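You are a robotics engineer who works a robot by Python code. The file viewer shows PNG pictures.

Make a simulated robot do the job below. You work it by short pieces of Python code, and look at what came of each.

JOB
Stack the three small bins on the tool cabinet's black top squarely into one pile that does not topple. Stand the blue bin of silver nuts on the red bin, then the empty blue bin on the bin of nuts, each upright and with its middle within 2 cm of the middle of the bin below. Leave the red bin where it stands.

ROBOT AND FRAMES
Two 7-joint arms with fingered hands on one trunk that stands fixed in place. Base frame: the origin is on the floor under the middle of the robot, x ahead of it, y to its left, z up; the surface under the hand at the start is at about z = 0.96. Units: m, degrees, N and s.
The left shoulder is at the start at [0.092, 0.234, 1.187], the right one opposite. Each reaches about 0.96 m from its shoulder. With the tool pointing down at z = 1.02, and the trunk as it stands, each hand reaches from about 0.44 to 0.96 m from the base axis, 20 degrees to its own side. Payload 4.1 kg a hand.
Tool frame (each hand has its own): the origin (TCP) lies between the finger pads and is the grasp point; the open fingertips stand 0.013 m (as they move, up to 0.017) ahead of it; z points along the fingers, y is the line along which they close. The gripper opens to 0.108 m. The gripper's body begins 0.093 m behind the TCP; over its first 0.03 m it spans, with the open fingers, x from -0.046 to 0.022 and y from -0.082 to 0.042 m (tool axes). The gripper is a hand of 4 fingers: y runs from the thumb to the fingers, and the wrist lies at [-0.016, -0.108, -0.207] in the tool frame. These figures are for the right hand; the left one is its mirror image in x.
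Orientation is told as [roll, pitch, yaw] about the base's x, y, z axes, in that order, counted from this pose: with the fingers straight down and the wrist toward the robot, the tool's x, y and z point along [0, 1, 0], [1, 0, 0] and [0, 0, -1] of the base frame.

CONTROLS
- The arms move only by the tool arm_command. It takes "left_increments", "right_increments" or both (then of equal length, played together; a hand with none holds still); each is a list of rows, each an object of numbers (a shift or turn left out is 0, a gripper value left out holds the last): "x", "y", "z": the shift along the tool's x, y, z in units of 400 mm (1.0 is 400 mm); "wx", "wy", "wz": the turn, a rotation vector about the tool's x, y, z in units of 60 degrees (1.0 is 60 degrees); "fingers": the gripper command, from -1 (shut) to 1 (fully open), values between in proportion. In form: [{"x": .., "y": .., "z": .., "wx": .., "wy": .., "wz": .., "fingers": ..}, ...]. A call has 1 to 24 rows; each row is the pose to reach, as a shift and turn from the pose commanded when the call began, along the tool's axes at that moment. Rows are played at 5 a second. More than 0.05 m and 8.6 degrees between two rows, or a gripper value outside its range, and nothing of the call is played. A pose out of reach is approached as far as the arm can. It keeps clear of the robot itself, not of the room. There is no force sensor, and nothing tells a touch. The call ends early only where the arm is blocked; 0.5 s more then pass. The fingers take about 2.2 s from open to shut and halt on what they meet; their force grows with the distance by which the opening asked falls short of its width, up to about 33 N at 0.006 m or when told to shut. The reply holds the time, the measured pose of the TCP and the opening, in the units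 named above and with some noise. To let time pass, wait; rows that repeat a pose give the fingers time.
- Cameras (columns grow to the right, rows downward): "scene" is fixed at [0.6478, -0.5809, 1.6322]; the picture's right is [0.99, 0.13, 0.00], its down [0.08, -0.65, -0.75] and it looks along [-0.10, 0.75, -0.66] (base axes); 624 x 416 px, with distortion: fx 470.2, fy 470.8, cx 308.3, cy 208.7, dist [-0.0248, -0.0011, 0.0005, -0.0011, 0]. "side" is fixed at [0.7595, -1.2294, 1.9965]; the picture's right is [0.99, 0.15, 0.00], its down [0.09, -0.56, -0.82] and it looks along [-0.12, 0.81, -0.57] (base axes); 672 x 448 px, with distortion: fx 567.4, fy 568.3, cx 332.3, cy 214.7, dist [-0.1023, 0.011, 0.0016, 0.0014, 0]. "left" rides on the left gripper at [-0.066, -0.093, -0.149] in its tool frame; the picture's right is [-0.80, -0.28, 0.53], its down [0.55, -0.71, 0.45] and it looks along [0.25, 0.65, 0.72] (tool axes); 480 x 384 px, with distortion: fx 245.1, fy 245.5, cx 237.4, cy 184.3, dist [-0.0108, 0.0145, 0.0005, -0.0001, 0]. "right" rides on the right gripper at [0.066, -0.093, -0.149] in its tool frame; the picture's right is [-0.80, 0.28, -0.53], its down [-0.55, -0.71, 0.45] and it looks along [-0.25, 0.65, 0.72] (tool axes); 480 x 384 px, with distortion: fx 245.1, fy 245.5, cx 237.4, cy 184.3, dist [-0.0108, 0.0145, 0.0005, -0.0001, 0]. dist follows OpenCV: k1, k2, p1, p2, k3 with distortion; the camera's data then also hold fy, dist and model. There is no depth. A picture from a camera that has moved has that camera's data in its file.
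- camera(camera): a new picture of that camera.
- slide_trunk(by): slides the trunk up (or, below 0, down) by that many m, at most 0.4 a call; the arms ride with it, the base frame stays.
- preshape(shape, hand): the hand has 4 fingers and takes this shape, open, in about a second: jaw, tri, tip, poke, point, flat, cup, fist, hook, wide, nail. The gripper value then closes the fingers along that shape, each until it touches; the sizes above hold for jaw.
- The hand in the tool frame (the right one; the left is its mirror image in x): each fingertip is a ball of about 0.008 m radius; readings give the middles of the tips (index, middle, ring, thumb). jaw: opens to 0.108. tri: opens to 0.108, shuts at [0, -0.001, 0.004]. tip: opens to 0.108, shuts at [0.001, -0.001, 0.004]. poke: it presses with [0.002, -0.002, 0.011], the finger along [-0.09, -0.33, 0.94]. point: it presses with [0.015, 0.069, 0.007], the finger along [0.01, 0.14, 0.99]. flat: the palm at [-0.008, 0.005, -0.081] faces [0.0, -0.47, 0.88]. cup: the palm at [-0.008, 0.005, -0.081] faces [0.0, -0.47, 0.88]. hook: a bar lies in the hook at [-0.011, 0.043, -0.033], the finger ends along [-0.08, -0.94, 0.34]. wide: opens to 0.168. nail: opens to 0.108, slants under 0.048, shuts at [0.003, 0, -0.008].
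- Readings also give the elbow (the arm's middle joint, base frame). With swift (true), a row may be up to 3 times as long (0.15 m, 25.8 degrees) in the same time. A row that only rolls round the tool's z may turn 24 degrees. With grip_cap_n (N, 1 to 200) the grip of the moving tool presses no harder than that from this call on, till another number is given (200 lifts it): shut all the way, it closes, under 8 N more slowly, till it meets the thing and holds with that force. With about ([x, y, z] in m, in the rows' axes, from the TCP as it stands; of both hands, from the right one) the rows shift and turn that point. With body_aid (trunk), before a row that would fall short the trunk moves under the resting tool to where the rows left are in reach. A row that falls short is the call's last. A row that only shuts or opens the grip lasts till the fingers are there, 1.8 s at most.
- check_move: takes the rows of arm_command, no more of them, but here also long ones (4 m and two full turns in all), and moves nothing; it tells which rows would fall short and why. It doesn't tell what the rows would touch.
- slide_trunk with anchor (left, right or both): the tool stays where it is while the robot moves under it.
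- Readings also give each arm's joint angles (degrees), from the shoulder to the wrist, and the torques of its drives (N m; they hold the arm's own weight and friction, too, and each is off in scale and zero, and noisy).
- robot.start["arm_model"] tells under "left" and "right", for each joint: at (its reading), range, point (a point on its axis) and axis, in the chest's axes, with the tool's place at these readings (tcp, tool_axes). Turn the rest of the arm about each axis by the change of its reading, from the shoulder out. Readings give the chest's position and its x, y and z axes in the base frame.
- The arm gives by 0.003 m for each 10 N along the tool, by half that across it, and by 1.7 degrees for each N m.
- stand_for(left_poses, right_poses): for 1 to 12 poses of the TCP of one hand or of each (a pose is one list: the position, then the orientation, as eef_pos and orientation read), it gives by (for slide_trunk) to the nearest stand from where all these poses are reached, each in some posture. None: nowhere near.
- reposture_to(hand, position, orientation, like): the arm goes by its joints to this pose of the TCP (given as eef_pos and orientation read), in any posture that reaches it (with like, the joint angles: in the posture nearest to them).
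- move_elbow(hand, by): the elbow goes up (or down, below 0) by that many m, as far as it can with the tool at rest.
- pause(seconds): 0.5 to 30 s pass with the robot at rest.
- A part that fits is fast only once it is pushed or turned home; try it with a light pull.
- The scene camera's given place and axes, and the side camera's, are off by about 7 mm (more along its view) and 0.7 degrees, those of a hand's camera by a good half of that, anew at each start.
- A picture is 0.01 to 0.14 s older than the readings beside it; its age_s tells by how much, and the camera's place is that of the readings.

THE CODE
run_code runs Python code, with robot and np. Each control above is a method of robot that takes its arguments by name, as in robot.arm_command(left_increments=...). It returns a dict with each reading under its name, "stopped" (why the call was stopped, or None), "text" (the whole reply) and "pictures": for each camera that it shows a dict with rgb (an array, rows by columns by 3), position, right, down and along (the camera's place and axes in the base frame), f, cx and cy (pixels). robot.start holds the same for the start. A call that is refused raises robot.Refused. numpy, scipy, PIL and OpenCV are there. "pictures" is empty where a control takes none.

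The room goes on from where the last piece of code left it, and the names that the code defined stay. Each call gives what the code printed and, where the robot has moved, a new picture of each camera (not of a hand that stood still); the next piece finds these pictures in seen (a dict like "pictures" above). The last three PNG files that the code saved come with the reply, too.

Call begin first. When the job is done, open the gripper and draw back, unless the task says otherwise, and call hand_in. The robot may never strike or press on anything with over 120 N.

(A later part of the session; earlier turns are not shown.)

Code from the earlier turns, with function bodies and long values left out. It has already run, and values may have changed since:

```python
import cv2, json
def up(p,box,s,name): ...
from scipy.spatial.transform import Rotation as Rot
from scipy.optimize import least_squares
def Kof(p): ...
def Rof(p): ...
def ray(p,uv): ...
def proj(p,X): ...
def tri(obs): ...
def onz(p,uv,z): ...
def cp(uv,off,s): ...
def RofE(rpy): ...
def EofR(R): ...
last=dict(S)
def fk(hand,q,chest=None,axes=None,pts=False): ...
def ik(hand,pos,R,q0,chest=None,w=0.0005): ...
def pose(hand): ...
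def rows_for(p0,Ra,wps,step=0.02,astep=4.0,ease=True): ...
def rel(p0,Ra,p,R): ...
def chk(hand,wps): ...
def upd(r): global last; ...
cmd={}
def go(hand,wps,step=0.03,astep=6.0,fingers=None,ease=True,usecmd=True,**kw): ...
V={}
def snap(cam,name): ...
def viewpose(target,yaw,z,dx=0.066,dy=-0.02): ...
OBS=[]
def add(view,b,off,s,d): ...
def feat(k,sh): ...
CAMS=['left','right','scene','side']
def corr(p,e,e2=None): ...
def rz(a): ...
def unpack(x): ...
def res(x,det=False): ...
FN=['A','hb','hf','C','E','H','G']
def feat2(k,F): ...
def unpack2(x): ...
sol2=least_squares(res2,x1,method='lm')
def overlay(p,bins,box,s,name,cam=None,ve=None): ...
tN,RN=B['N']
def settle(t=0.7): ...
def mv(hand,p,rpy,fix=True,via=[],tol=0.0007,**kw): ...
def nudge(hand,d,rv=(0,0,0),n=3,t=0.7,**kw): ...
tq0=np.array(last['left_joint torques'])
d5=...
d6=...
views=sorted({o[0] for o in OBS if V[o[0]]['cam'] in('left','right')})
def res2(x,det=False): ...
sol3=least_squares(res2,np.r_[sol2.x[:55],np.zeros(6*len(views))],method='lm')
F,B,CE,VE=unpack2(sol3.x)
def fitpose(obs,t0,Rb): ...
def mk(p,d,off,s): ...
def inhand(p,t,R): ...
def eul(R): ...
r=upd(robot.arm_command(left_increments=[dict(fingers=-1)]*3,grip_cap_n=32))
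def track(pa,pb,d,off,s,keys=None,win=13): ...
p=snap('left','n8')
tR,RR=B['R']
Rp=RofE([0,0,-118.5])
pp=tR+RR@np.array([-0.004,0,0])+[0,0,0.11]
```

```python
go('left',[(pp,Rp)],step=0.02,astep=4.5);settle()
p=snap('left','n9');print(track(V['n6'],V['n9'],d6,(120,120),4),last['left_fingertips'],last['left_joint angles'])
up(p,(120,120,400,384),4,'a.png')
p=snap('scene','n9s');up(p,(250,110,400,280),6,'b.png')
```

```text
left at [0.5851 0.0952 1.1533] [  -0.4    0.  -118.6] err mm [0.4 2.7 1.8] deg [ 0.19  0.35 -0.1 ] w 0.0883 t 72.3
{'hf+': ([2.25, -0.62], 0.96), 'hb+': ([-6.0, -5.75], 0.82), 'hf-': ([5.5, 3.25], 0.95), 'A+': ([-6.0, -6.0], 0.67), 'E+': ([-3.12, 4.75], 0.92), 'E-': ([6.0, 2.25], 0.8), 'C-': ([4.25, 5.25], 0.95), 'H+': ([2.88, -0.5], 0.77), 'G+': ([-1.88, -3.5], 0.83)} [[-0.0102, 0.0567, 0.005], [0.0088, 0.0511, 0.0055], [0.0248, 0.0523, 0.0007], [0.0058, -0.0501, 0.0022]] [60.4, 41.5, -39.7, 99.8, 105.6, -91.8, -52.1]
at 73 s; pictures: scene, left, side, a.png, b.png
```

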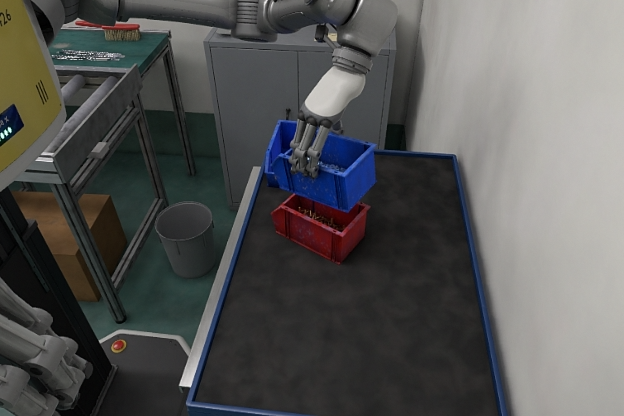

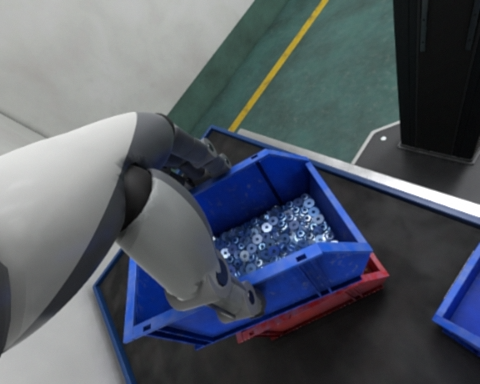

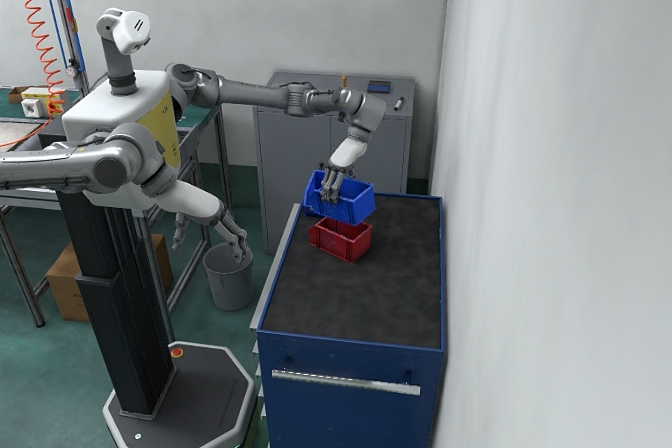

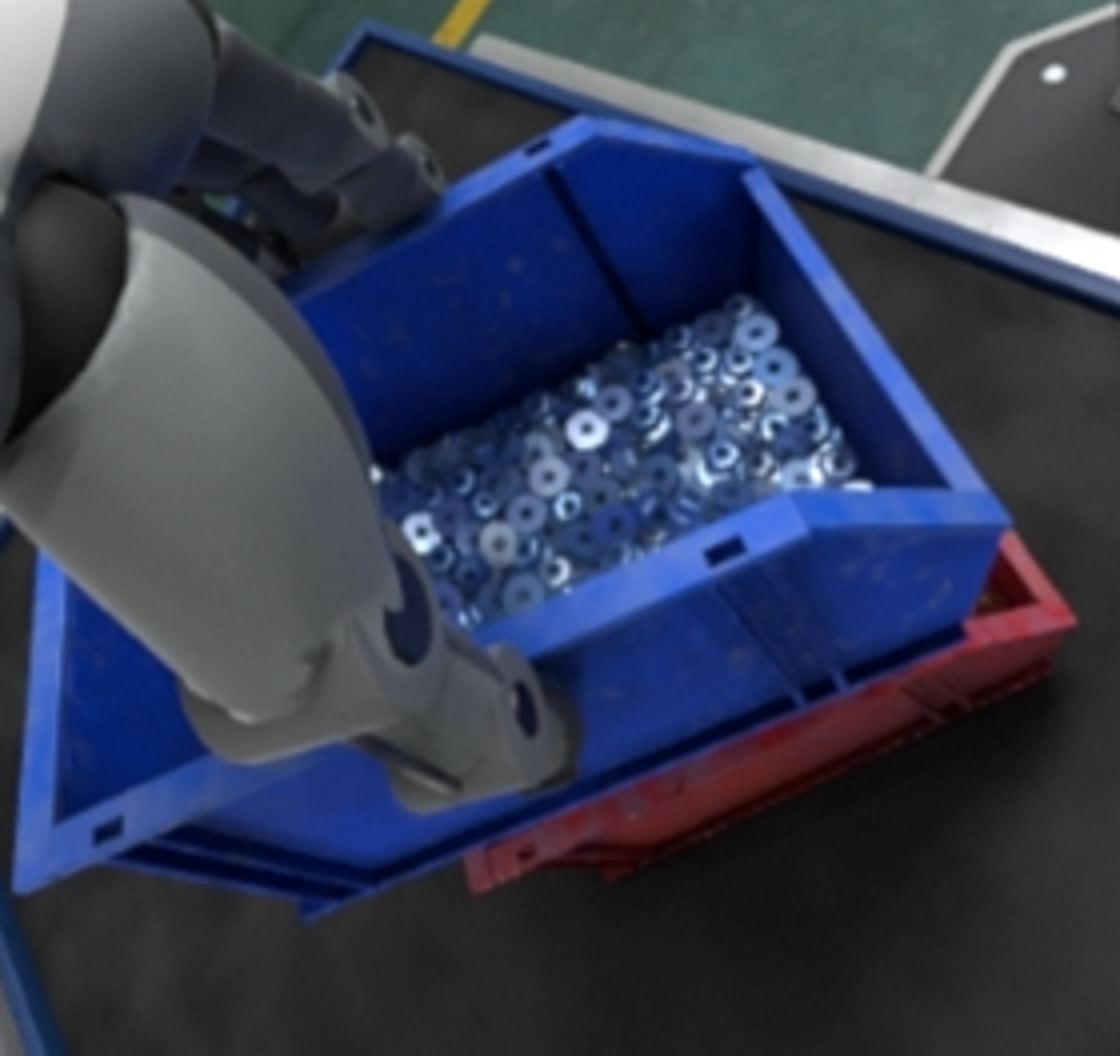

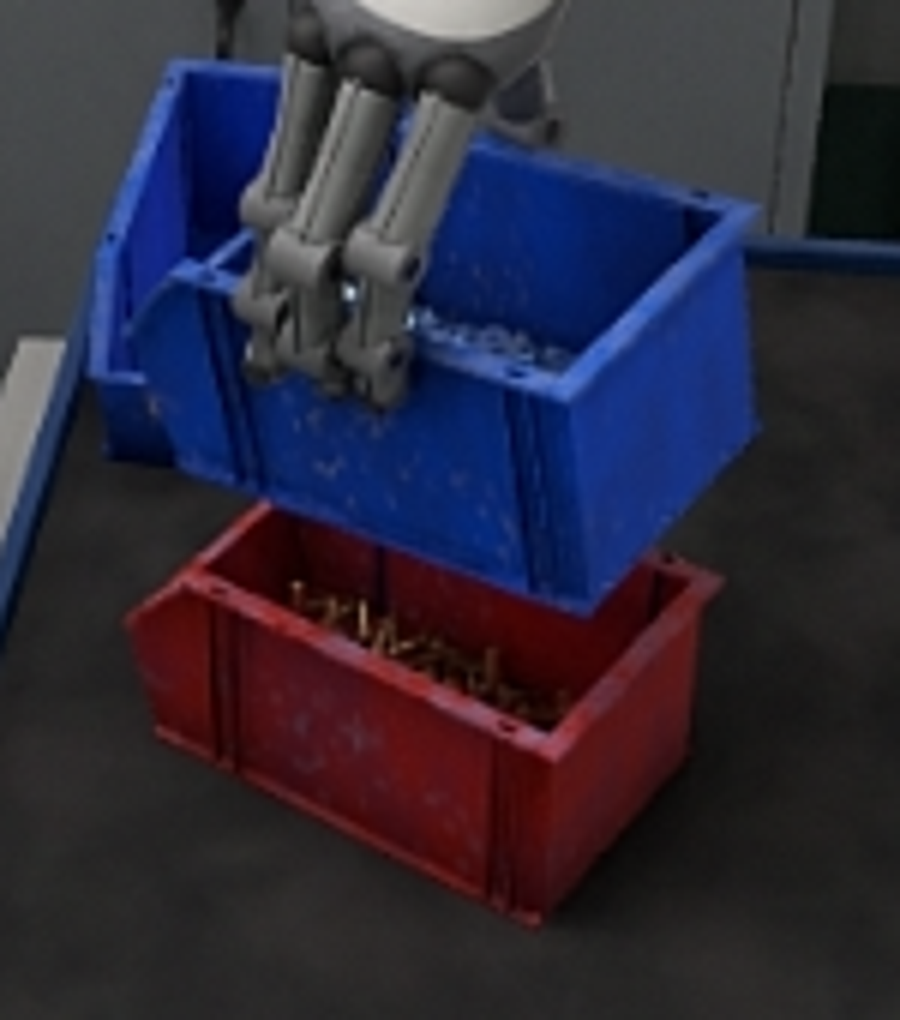

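```python
d9={'hf+':(725,551),'hb+':(108,830),'hf-':(538,146),'A+':(13,896),'E+':(1011,524),'C-':(582,116),'H+':(303,920),'G+':(968,637)}
d9r={'hb+':(526,853),'A+':(474,894),'E+':(1079,623),'G+':(1054,670),'H+':(606,884)}
d9s={'hb-':(517,372),'hb+':(701,193),'hf-':(208,278),'A-':(567,403),'A+':(760,206),'H-':(588,616),'G-':(175,466),'H+':(760,428)}
for nm,ob in[('hand',mk(V['n9'],d9,(120,120),4)),('scene',mk(V['n9s'],d9s,(250,110),6))]:
    t,R,e=fitpose(ob,tR+[0,0,0.12],RR);print(nm,RR.T@(t-tR),eul(RR.T@R),e,inhand(V['n9'],t,R)[0],eul(inhand(V['n9'],t,R)[1]))
for q,k,uv in mk(V['n9'],d9r,(120,120),4): print(k,proj(q,tR+RR@feat2(k,F))[0]-uv)
settle(1);p=snap('left','n10');print(last['time'],track(V['n9'],V['n10'],d9,(120,120),4),last['left_fingertips'])
```

```text
hand [-0.0012  0.001   0.1269] [ 3.7024 -7.3994 -1.5686] 0.6517293900130278 [ 0.0035  0.0014 -0.0152] [-176.2874    7.7993    1.4421]
scene [ 0.0007 -0.0023  0.1286] [ 3.7869 -7.6125 -1.5451] 0.8331260790429732 [ 0.0054  0.0048 -0.0169] [-176.2031    8.0123    1.4187]
hb+ [-0.4855 -0.2853]
A+ [-0.8107 -0.3295]
E+ [-0.9671 -0.366 ]
G+ [-0.7417 -0.3528]
H+ [ 0.0696 -1.0407]
74.0 {'hf+': ([-0.12, -0.12], 1.0), 'hb+': ([0.12, 0.12], 1.0), 'hf-': ([-0.12, 0.0], 1.0), 'A+': ([0.12, 0.12], 1.0), 'E+': ([0.0, -0.25], 1.0), 'C-': ([-0.12, 0.0], 1.0), 'H+': ([0.38, 0.0], 0.99), 'G+': ([0.12, -0.12], 0.99)} [[-0.0102, 0.0567, 0.005], [0.0088, 0.0511, 0.0055], [0.0255, 0.0518, 0.0007], [0.0058, -0.0501, 0.0022]]
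at 74 s; pictures: scene, side
```

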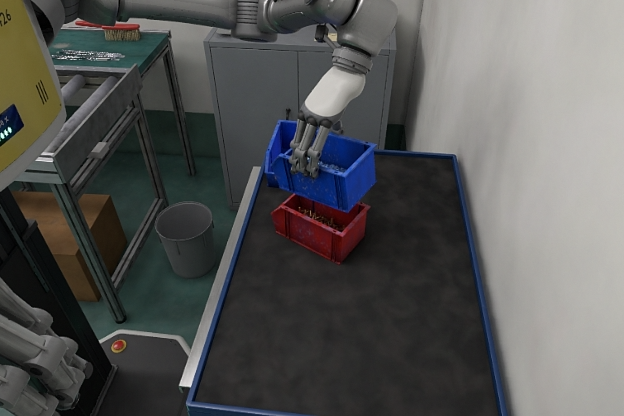

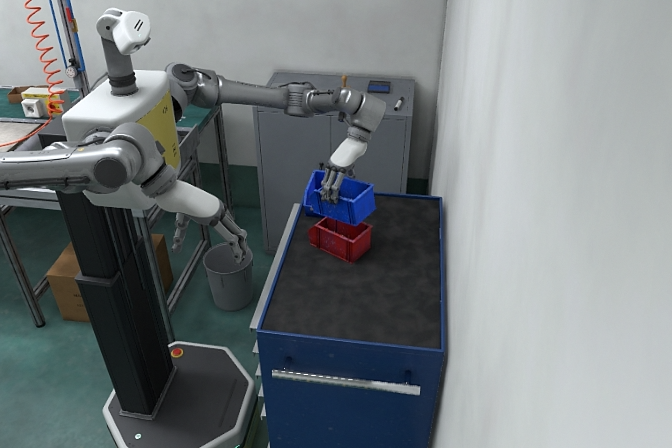

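```python
def joint(ph,held,fixed,others,t0,Rb):
    # held: [(k,uv)], fixed: [(X,uv,sig)], others: [(q,k,uv)]
    def f(x):
        R=Rot.from_rotvec(x[3:6]).as_matrix()@Rb;t=t0+x[:3];q=corr(ph,CE[ph['cam']],x[6:])
        r=[(proj(q,t+R@feat2(k,F))[0]-uv)/(0.3 if k[0]=='h' else 0.6) for k,uv in held]
        r+=[(proj(q,X)[0]-uv)/sg for X,uv,sg in fixed]
        r+=[(proj(qq,t+R@feat2(k,F))[0]-uv)/(0.25 if k[0]=='h' else 0.5) for qq,k,uv in others]
        return np.r_[np.concatenate(r),x[6:9]/0.0013,x[9:]/0.002]
    s=least_squares(f,np.zeros(12),method='lm')
    return t0+s.x[:3],Rot.from_rotvec(s.x[3:6]).as_matrix()@Rb,np.sqrt(np.mean(s.fun**2)),s.x[6:]
def L(d,off,s): return [(k,np.array(cp(uv,off,s))) for k,uv in d.items()]
def FX(d,off,s,bp): return [(bp[0]+bp[1]@feat2(k,F),uv,0.25 if k[0]=='h' else 0.5) for k,uv in L(d,off,s)]
t,R,e,ve=joint(V['n9'],L(d9,(120,120),4),FX(d9r,(120,120),4,B['R']),mk(V['n9s'],d9s,(250,110),6),tR+[0,0,.12],RR)
print(RR.T@(t-tR),eul(RR.T@R),e,ve[:3]*1000)
def bring(t,R,t1,R1,**kw):
    pc,Rc=cmd['left'];D=R1@R.T
    return go('left',[(t1+D@(pc-t),D@Rc)],**kw)
HT=0.079
bring(t,R,tR+[0,0,HT+0.015],RR,step=0.008,astep=2);settle()
p=snap('left','n11');print(track(V['n9'],V['n11'],d9,(120,120),4),last['left_fingertips'],last['left_joint angles'])
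overlay(p,[B['R']],(120,120,400,384),4,'a.png')
p=snap('scene','n11s');up(p,(250,110,400,280),6,'b.png')
```

```text
[-0.0008  0.0003  0.1265] [ 3.7523 -7.4855 -1.5311] 0.6997488337076703 [-0.0415 -0.8363 -0.3121]
left at [0.5838 0.0921 1.1189] [  -7.5   -3.3 -117.4] err mm [ 0.9  0.2 -0.7] deg [ 0.19 -0.19 -0.42] w 0.0886 t 75.9
{'hf+': ([0.0, 0.12], 1.0), 'hb+': ([-0.75, -0.38], 0.99), 'hf-': ([0.12, 0.62], 0.98), 'A+': ([-1.12, 0.0], 0.93), 'E+': ([-4.38, -5.25], 0.87), 'C-': ([-2.38, 2.12], 0.68), 'H+': ([-1.0, 0.38], 0.99), 'G+': ([1.38, -1.12], 0.56)} [[-0.0102, 0.0567, 0.005], [0.0087, 0.0505, 0.0062], [0.0263, 0.0537, 0.0011], [0.0058, -0.0501, 0.0022]] [59.4, 38.5, -41.2, 92.4, 108.2, -93.8, -52.8]
at 77 s; pictures: scene, left, side, a.png, b.png
```

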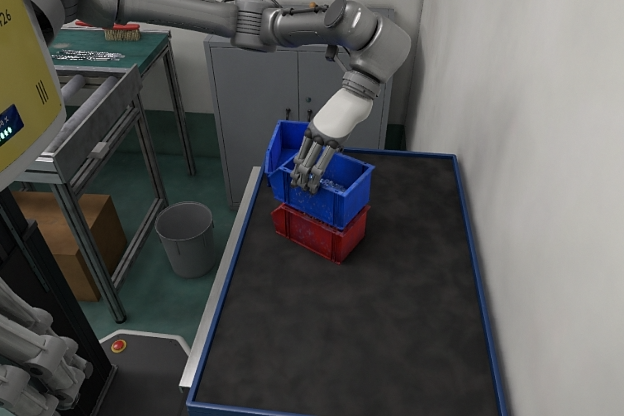

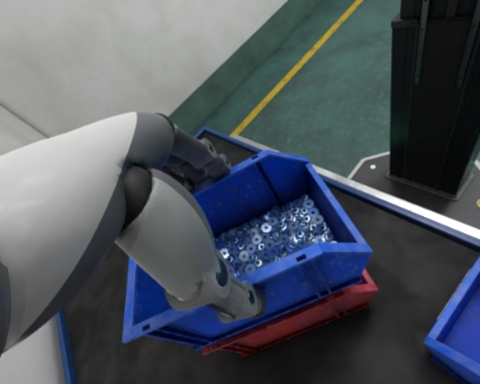

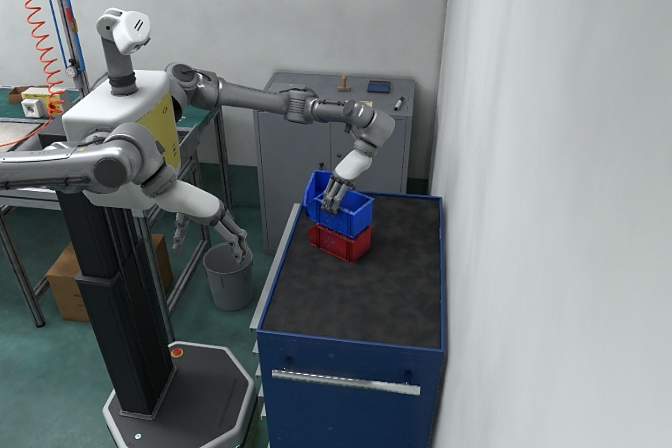

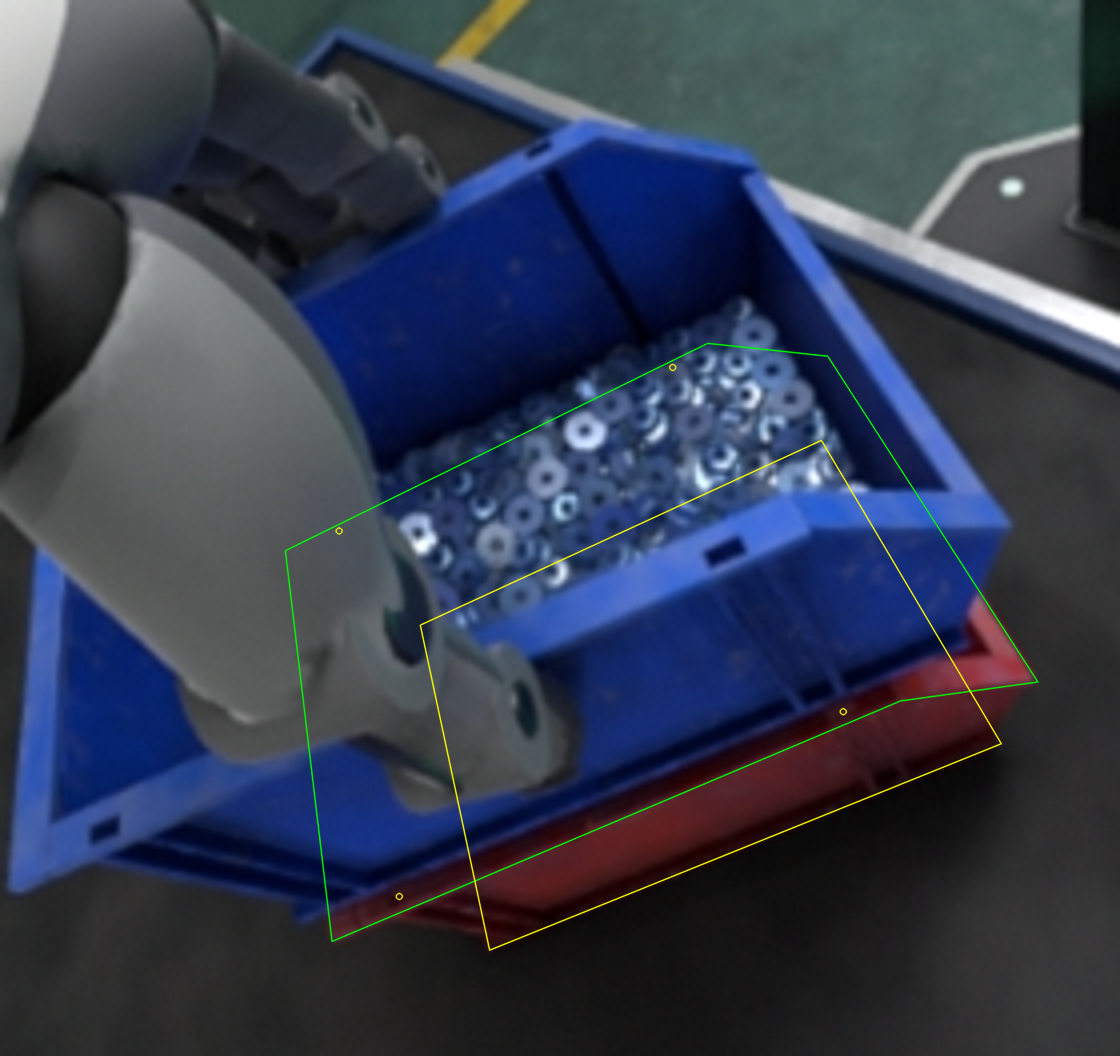

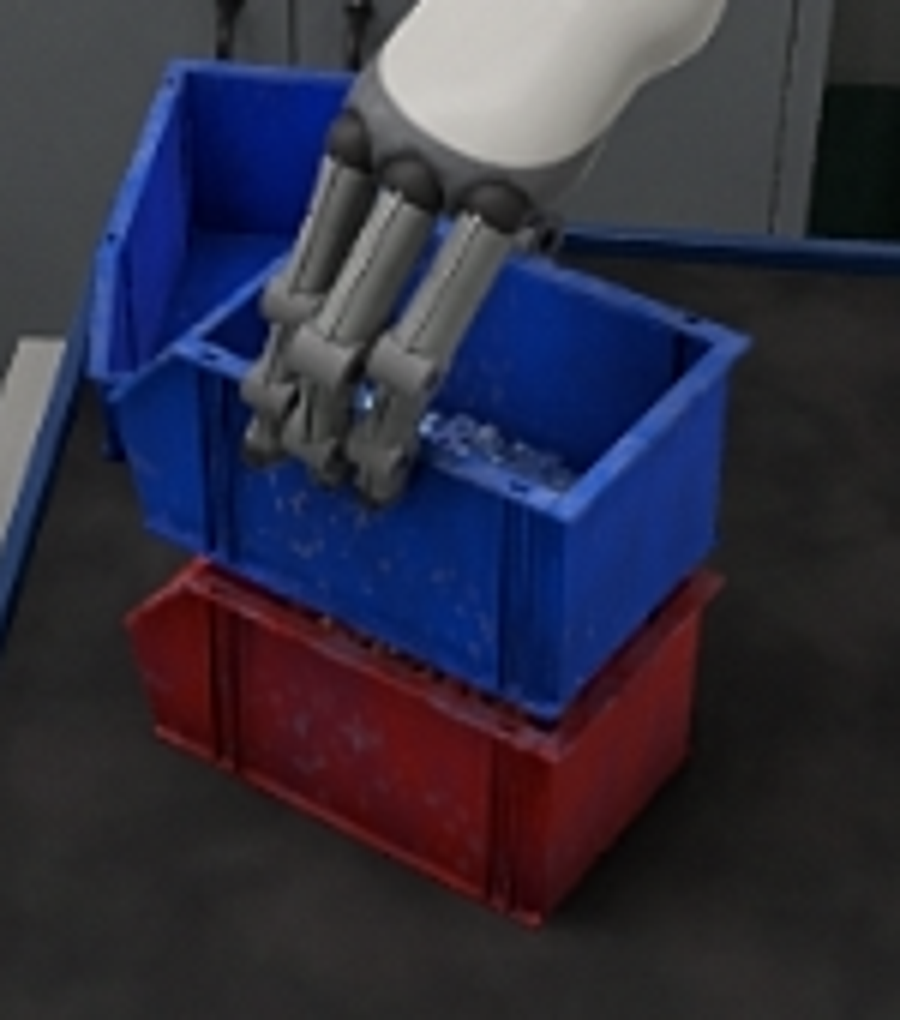

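```python
d11={'hf+':(725,551),'hb+':(105,829),'hf-':(538,149),'A+':(8,894),'E+':(1013,526),'C-':(582,120),'H+':(299,922),'G+':(966,640)}
d11r={'hb+':(399,896),'A+':(332,941),'E+':(1038,682),'G+':(1001,742)}
d11s={'hb-':(519,486),'hb+':(692,319),'hf-':(209,356),'A-':(567,521),'A+':(752,341),'H-':(553,723),'G-':(145,525),'H+':(718,541),'E-':(108,398)}
t,R,e,ve=joint(V['n11'],L(d11,(120,120),4),FX(d11r,(120,120),4,B['R']),mk(V['n11s'],d11s,(250,110),6),tR+[0,0,.1],RR)
print(RR.T@(t-tR),eul(RR.T@R),e,ve[:3]*1000)
for k in['H+','H-','G+','G-']: print(k,RR.T@(t+R@feat2(k,F)-tR))
t_,R_,e=fitpose(mk(V['n11s'],d11s,(250,110),6),t,R);print(RR.T@(t_-tR),eul(RR.T@R_),e)
```

```text
[ 0.0008 -0.0014  0.0933] [ 0.3889 -0.6721 -0.0568] 0.7261972960799897 [-0.5846  0.1542  0.1548]
H+ [0.0802 0.0477 0.0169]
H- [ 0.0801 -0.0495  0.0162]
G+ [-0.0706  0.0474  0.0141]
G- [-0.0707 -0.0489  0.0135]
[ 0.0022 -0.004   0.0956] [ 0.2968 -1.0361 -0.4302] 0.7863171825742638
at 77 s; pictures: none, as the robot has not moved
```

```python
bring(t,R,tR+[0,0,HT+0.005],RR,step=0.003,astep=1);settle()
hk=['hf+','hb+','hf-']
def status(ref,d,name):
    p=snap('left',name);print(name,'cmd z',round(cmd['left'][0][2],4),last['left_eef_pos'],last['left_orientation'],'tq',last['left_joint torques'],track(V[ref],V[name],d,(120,120),4,hk))
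status('n11',d11,'n12')
overlay(V['n12'],[B['R']],(120,120,400,384),4,'a.png')
p=snap('scene','n12s');overlay(p,[(tR+[0,0,HT+0.005],RR)],(250,110,400,280),6,'b.png')
```

```text
left at [0.583  0.0944 1.1097] [  -8.4   -3.6 -117.3] err mm [ 0.3  0.9 -0.6] deg [ 0.35 -0.03 -0.43] w 0.0881 t 78.1
n12 cmd z 1.1103 [0.5831, 0.0944, 1.1098] [-8.4, -3.6, -117.2] tq [25.88, 6.9, 9.04, 4.41, 0.72, 0.86, -0.12] {'hf+': ([0.12, -0.12], 1.0), 'hb+': ([-0.5, -0.62], 1.0), 'hf-': ([0.38, 0.0], 1.0)}
at 79 s; pictures: scene, left, side, a.png, b.png
```

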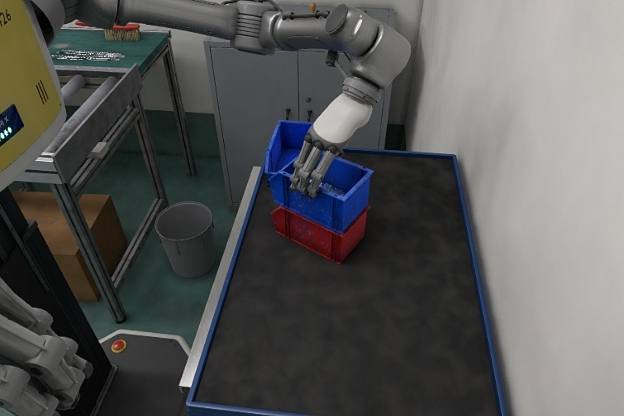

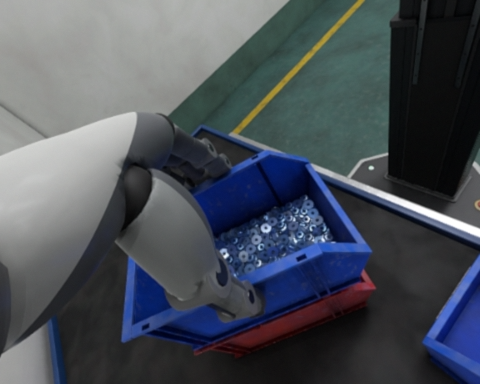

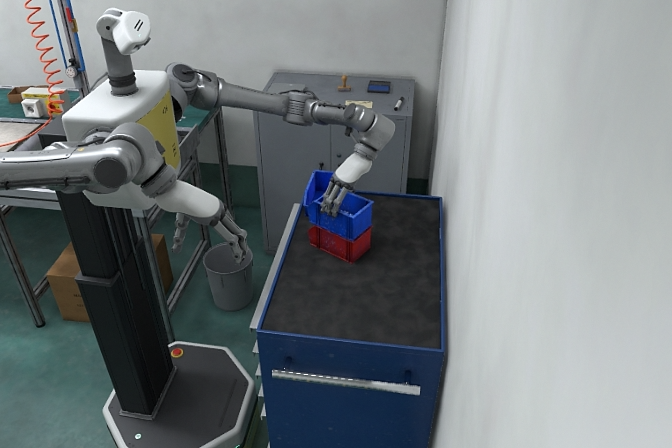

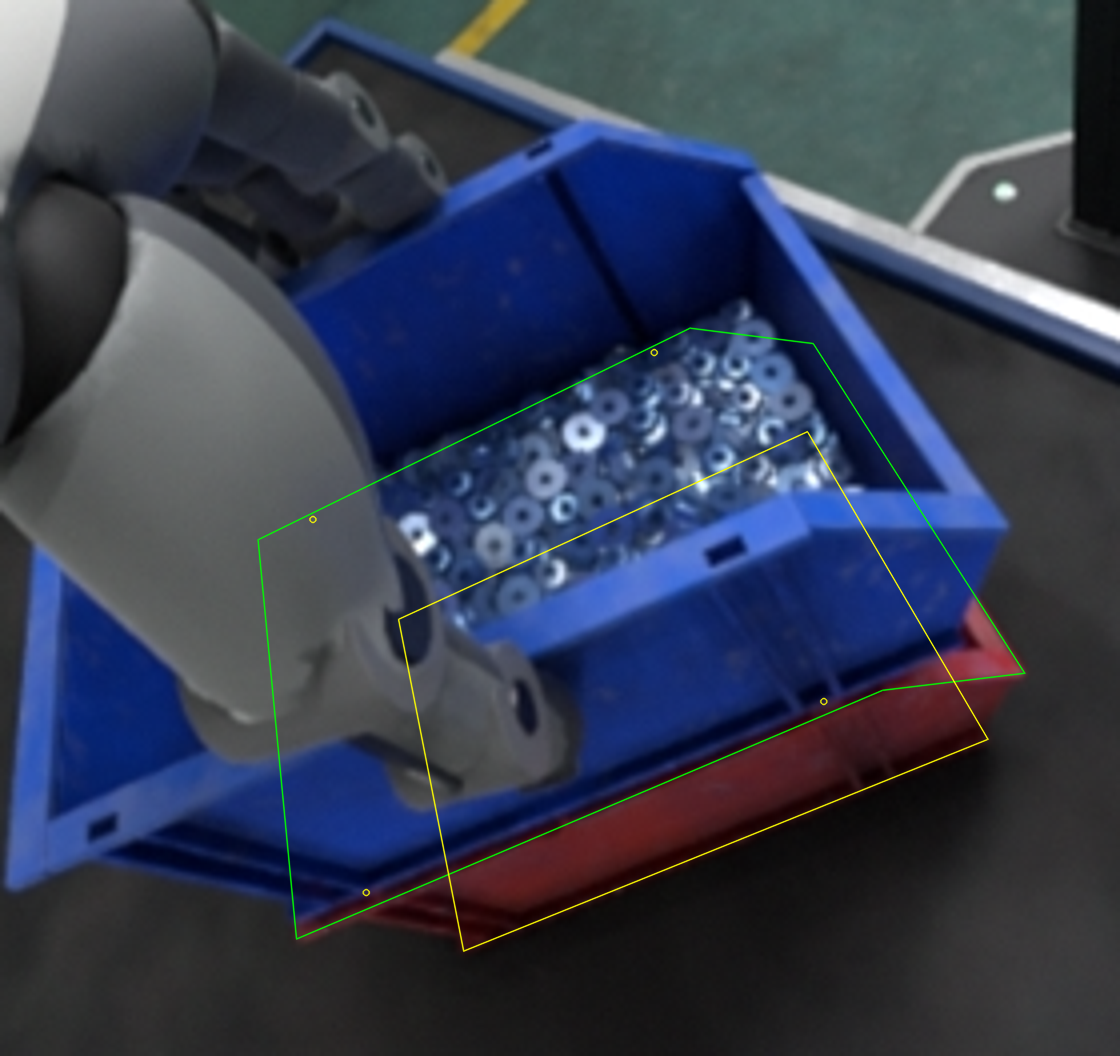

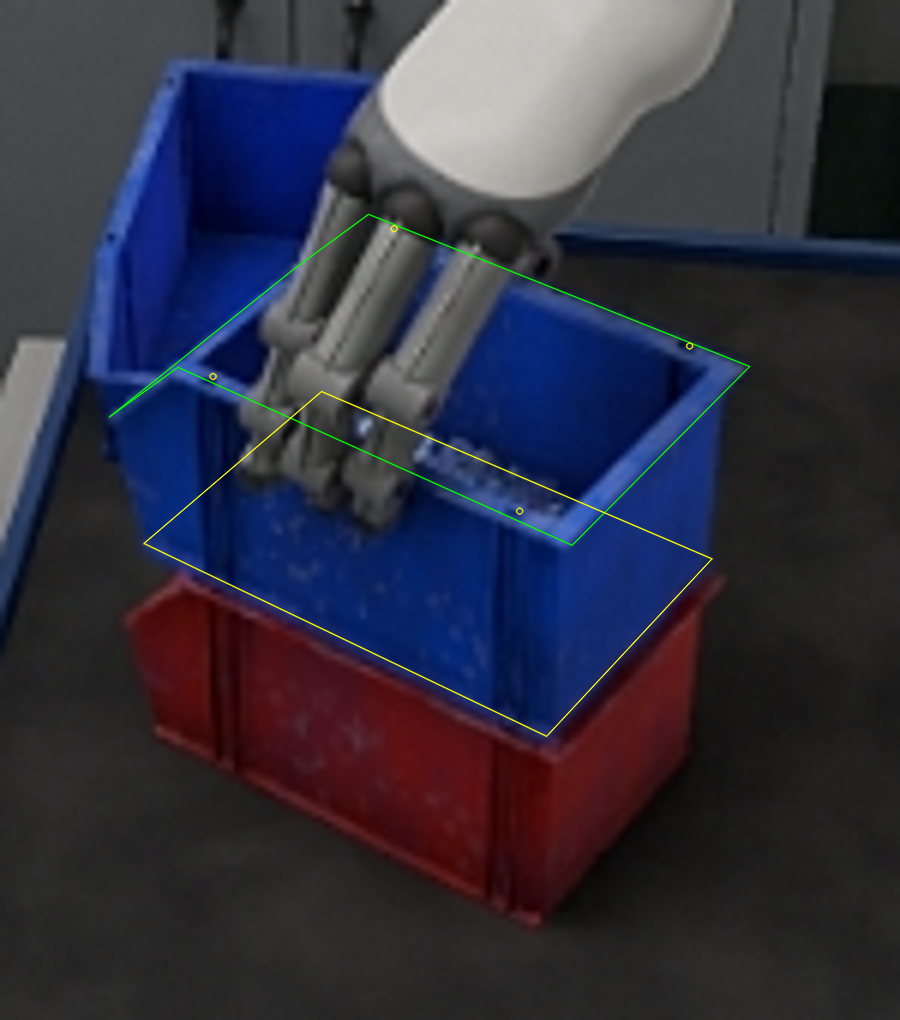

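```python
def down(dz,dxy=(0,0,0)):
    pc,Rc=cmd['left'];p1=pc+np.array(dxy)+[0,0,-dz]
    upd(robot.arm_command(left_increments=[rel(pc,Rc,pc+(p1-pc)*s,Rc) for s in(0.5,1)]));cmd['left']=(p1,Rc)
for i in range(5):
    down(0.0015,RR@[0.0007,0,0] if i==0 else (0,0,0));status('n11',d11,'n13_%d'%i)
```

```text
n13_0 cmd z 1.1088 [0.5839, 0.0932, 1.1087] [-8.4, -3.6, -117.3] tq [25.62, 6.52, 9.03, 4.5, 0.68, 0.88, -0.18] {'hf+': ([0.12, -0.12], 1.0), 'hb+': ([-0.62, -0.62], 1.0), 'hf-': ([0.38, 0.0], 0.99)}
n13_1 cmd z 1.1073 [0.5842, 0.0937, 1.1082] [-8.4, -3.6, -117.3] tq [25.78, 7.18, 9.16, 4.48, 0.71, 0.82, -0.17] {'hf+': ([0.38, 0.0], 1.0), 'hb+': ([-0.38, -1.0], 1.0), 'hf-': ([0.75, -0.12], 0.99)}
n13_2 cmd z 1.1058 [0.5856, 0.0937, 1.1066] [-8.4, -3.6, -117.3] tq [25.95, 6.44, 9.02, 4.45, 0.65, 0.82, -0.17] {'hf+': ([0.25, -0.12], 1.0), 'hb+': ([-0.25, -0.88], 1.0), 'hf-': ([0.62, -0.12], 0.99)}
n13_3 cmd z 1.1043 [0.5858, 0.0938, 1.1062] [-8.2, -3.7, -117.2] tq [25.66, 6.3, 8.67, 4.12, 0.5, 0.91, -0.2] {'hf+': ([0.25, -0.38], 1.0), 'hb+': ([0.0, -0.88], 1.0), 'hf-': ([0.38, -0.25], 0.98)}
n13_4 cmd z 1.1028 [0.5849, 0.0941, 1.1057] [-8.4, -3.9, -117.3] tq [23.38, 7.23, 7.62, 3.64, 0.08, 0.36, -0.23] {'hf+': ([0.12, -0.38], 1.0), 'hb+': ([-0.12, -0.88], 1.0), 'hf-': ([0.5, -0.62], 0.99)}
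at 83 s; pictures: scene, left, side
```

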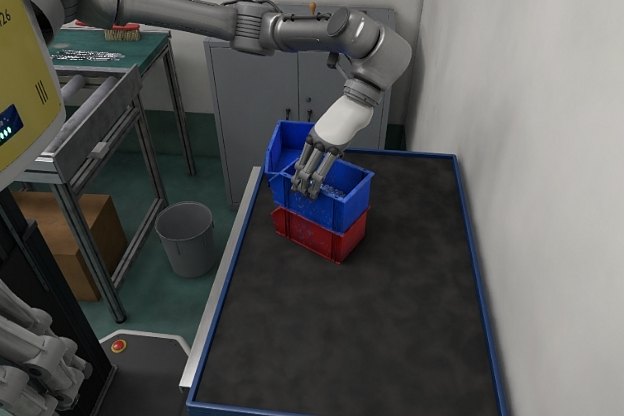

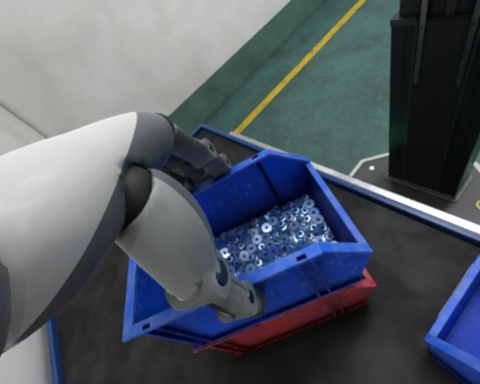

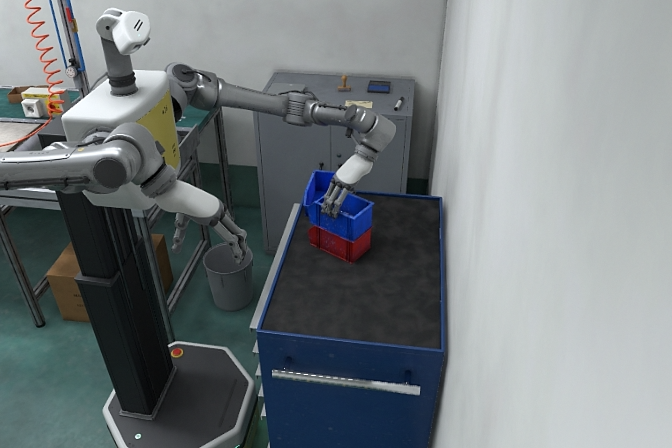

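```python
down(0.001);status('n11',d11,'n14')
up(V['n14'],(120,120,400,384),4,'a.png')
p=snap('scene','n14s');overlay(p,[(tR+[0,0,HT],RR),B['R']],(250,130,400,280),7,'b.png')
p=snap('side','n14d');up(p,(290,170,390,270),10,'c.png')
```

```text
n14 cmd z 1.1018 [0.5849, 0.0944, 1.1056] [-8.4, -4.0, -117.2] tq [21.51, 7.12, 6.95, 3.33, -0.3, -0.11, -0.28] {'hf+': ([-0.12, -0.62], 1.0), 'hb+': ([-0.25, -1.12], 1.0), 'hf-': ([0.25, -0.62], 0.99)}
at 84 s; pictures: scene, side, a.png, b.png, c.png
```

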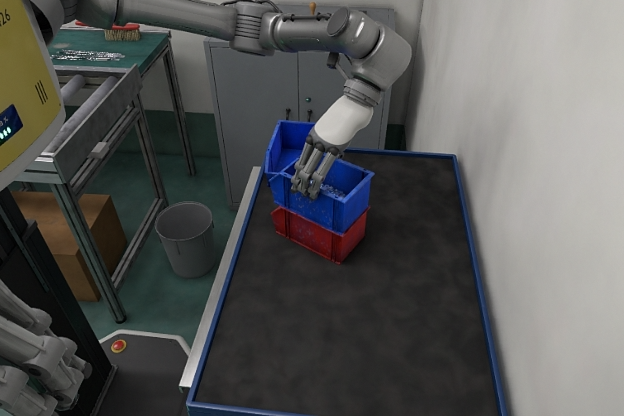

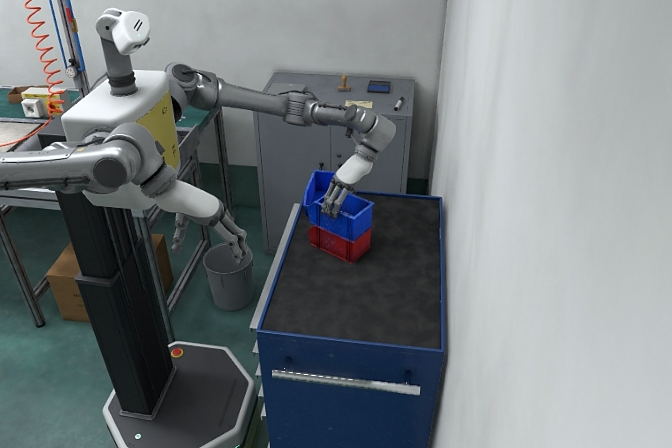

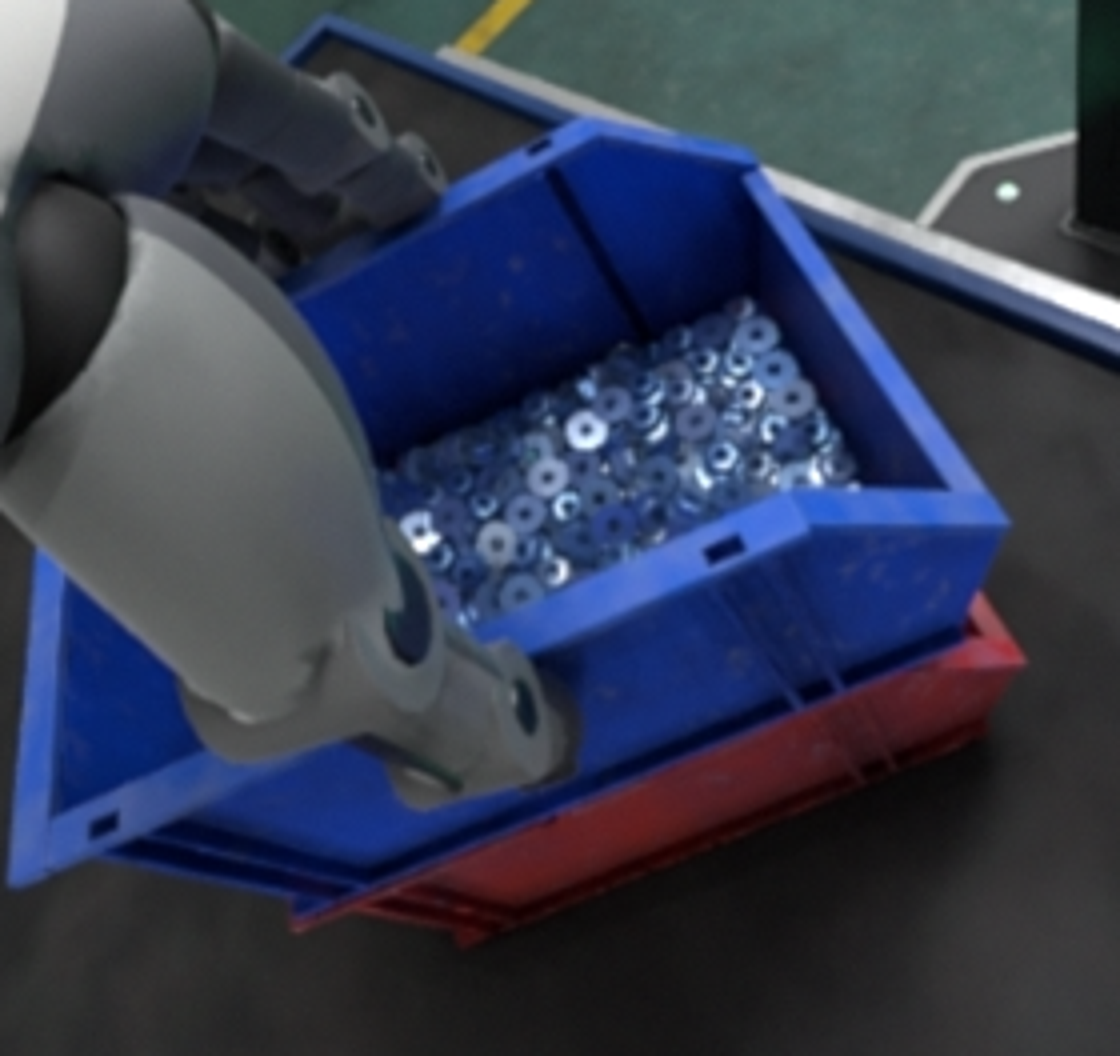

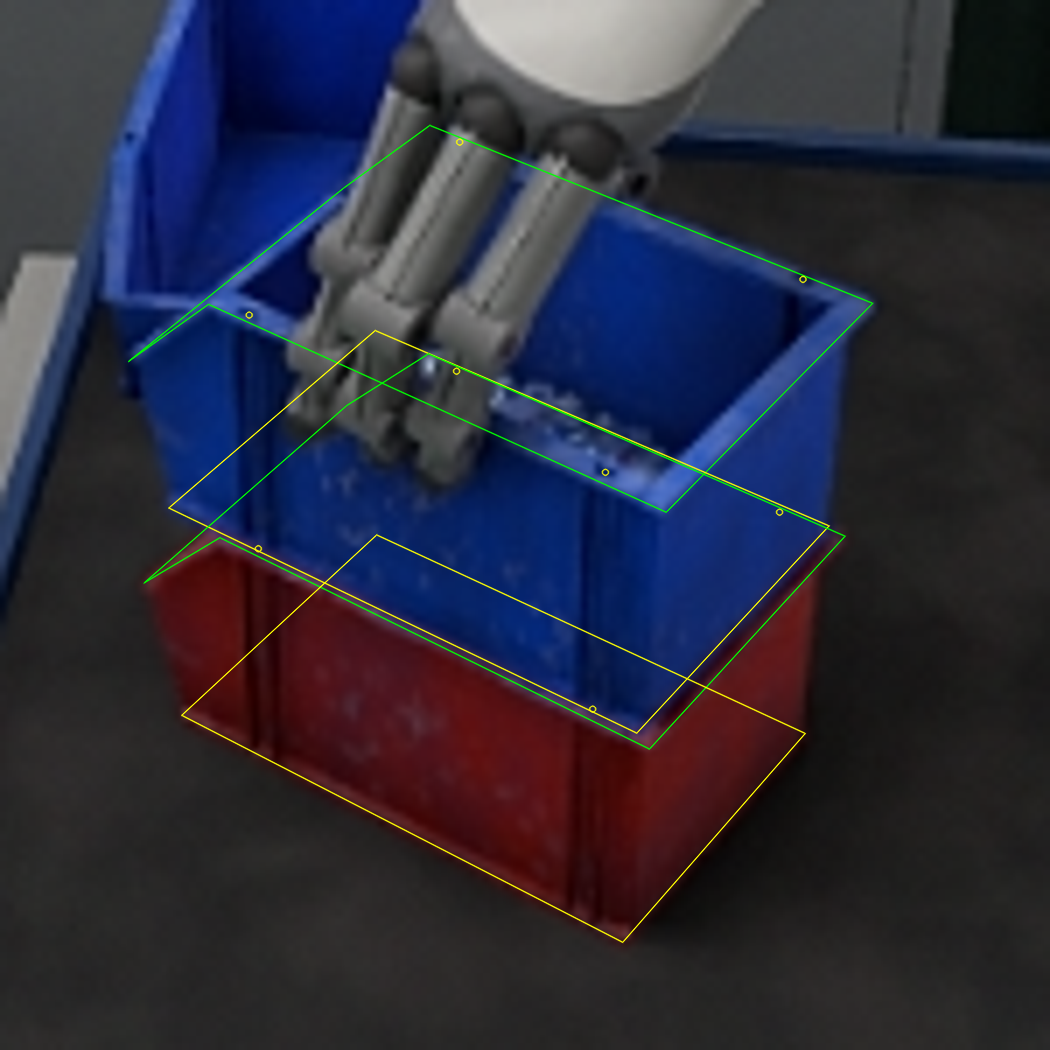

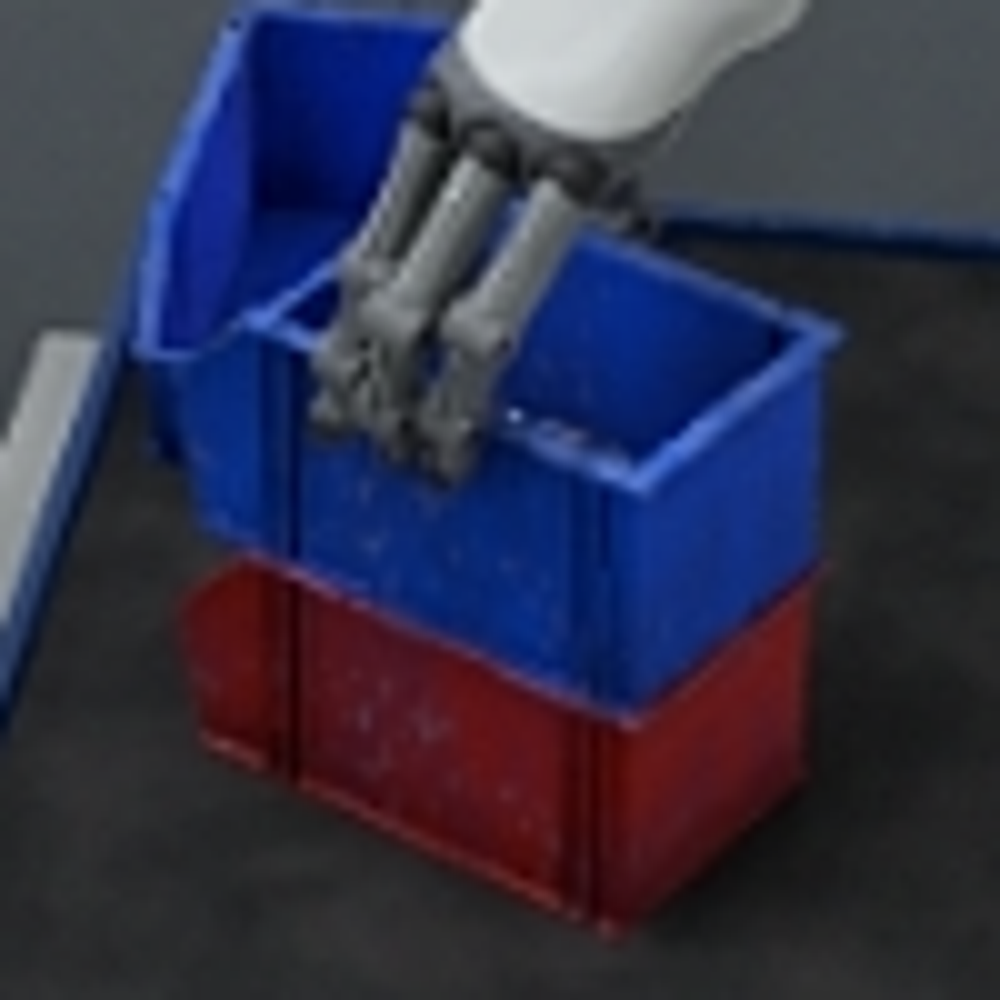

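```python
r=upd(robot.arm_command(left_increments=[dict(fingers=-1)]*3,grip_cap_n=8));print(r['left_fingertips'])
r=upd(robot.arm_command(left_increments=[dict(fingers=f) for f in(0.05,0.15,0.25,0.35,0.45,0.6,0.6)]));print(r['left_grip_width'],r['left_fingertips'],r['left_eef_pos'])
settle();status('n11',d11,'n15')
p=snap('scene','n15s');overlay(p,[(tR+[0,0,HT],RR),B['R']],(250,130,400,280),7,'b.png')
```

```text
[[-0.0098, 0.0622, 0.0039], [0.0077, 0.0508, 0.005], [0.0267, 0.054, 0.0013], [0.0057, -0.0522, 0.0029]]
0.1356 [[-0.0088, 0.0751, -0.0049], [0.0102, 0.0749, -0.0037], [0.0278, 0.0749, -0.0087], [0.009, -0.0758, -0.0051]] [0.5847, 0.0943, 1.1048]
n15 cmd z 1.1018 [0.5847, 0.0942, 1.1047] [-8.3, -3.8, -117.4] tq [23.23, 6.41, 7.24, 3.91, 0.25, 0.56, -0.23] {'hf+': ([-3.0, -3.12], 1.0), 'hb+': ([-3.38, -2.75], 0.99), 'hf-': ([-2.0, -2.75], 0.99)}
at 90 s; pictures: scene, left, side, b.png
```

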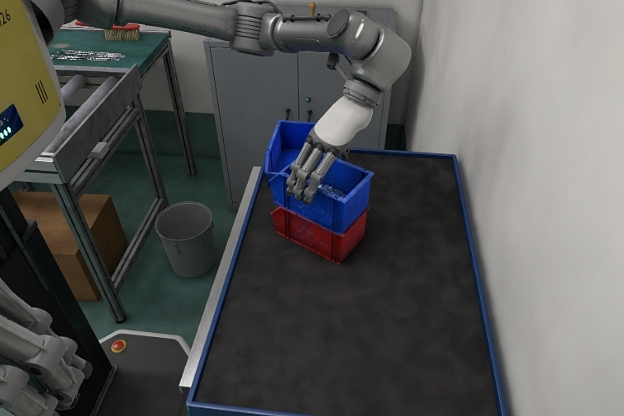

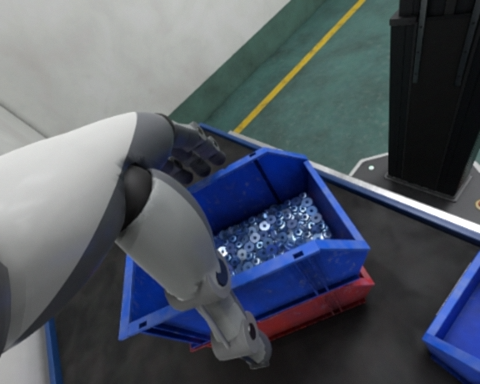

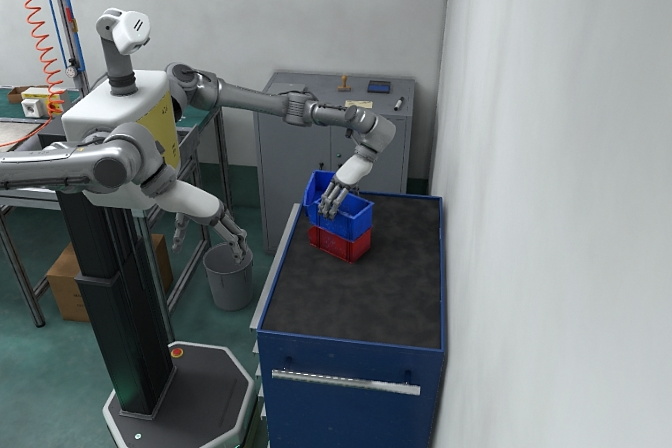

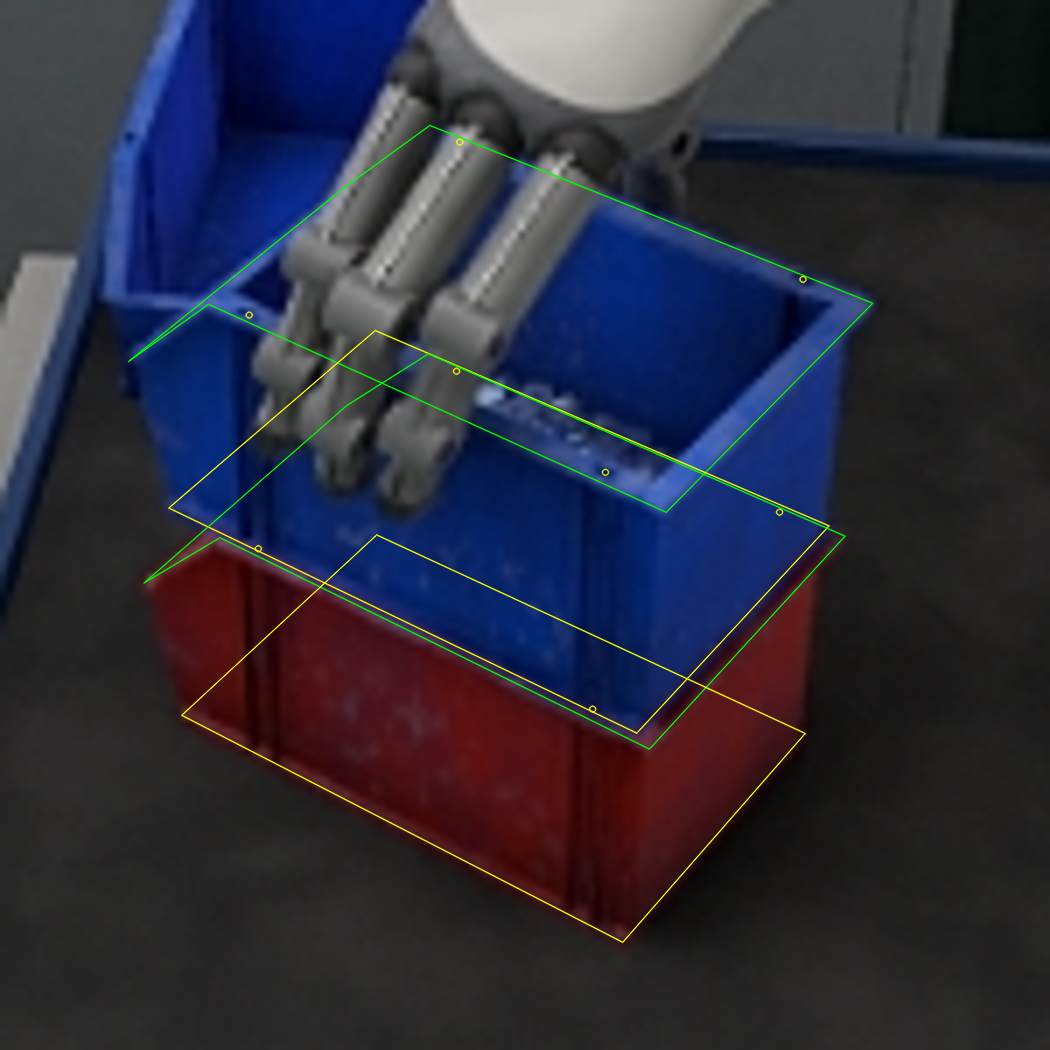

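```python
pc,Rc=cmd['left']
go('left',[(pc+[0,0,0.07],Rc)],step=0.012)
go('left',[(viewpose(tR,-118.5,1.22,dx=0.04),Rp)],step=0.02);settle()
p=snap('left','p1');overlay(p,[(tR+[0,0,HT],RR),B['R']],(180,110,460,350),4,'a.png');up(p,(180,110,460,350),4,'b.png')
tE,RE=B['E'];RgE=RofE([0,0,88.23-90]);pgE=tE+RE@np.array([-0.008,0,-0.020])
print(pgE,chk('left',[(np.array([0.55,0.2,1.22]),RofE([0,0,-60])),(pgE+[0,0,0.2],RgE),(pgE+[0,0,0.1],RgE),(pgE,RgE)]))
```

```text
left at [0.5838 0.0944 1.1713] [  -8.3   -3.8 -117.3] err mm [ 0.5  1.2 -0.5] deg [ 0.13 -0.03 -0.42] w 0.1357 t 92.6
left at [0.6356 0.0882 1.2206] [   0.     0.  -118.5] err mm [ 2.6 -0.9  0.6] deg [-0. -0.  0.] w 0.1357 t 94.4
[0.5068 0.2901 1.0215] left hand would fall short: row 2 (row 2: joint 4, 6 at its end (1 is at the shoulder); short by 0.009 m and 6.0 degrees; another posture of the arm reaches the last pose; with body_aid the robot looks for a place from which the rows are in reach)
left fingertips at the last pose, as now bent (base frame): [[0.58, 0.281, 1.027], [0.581, 0.3, 1.026], [0.582, 0.318, 1.03], [0.431, 0.305, 1.027]]
at 95 s; pictures: scene, left, side, a.png, b.png
```

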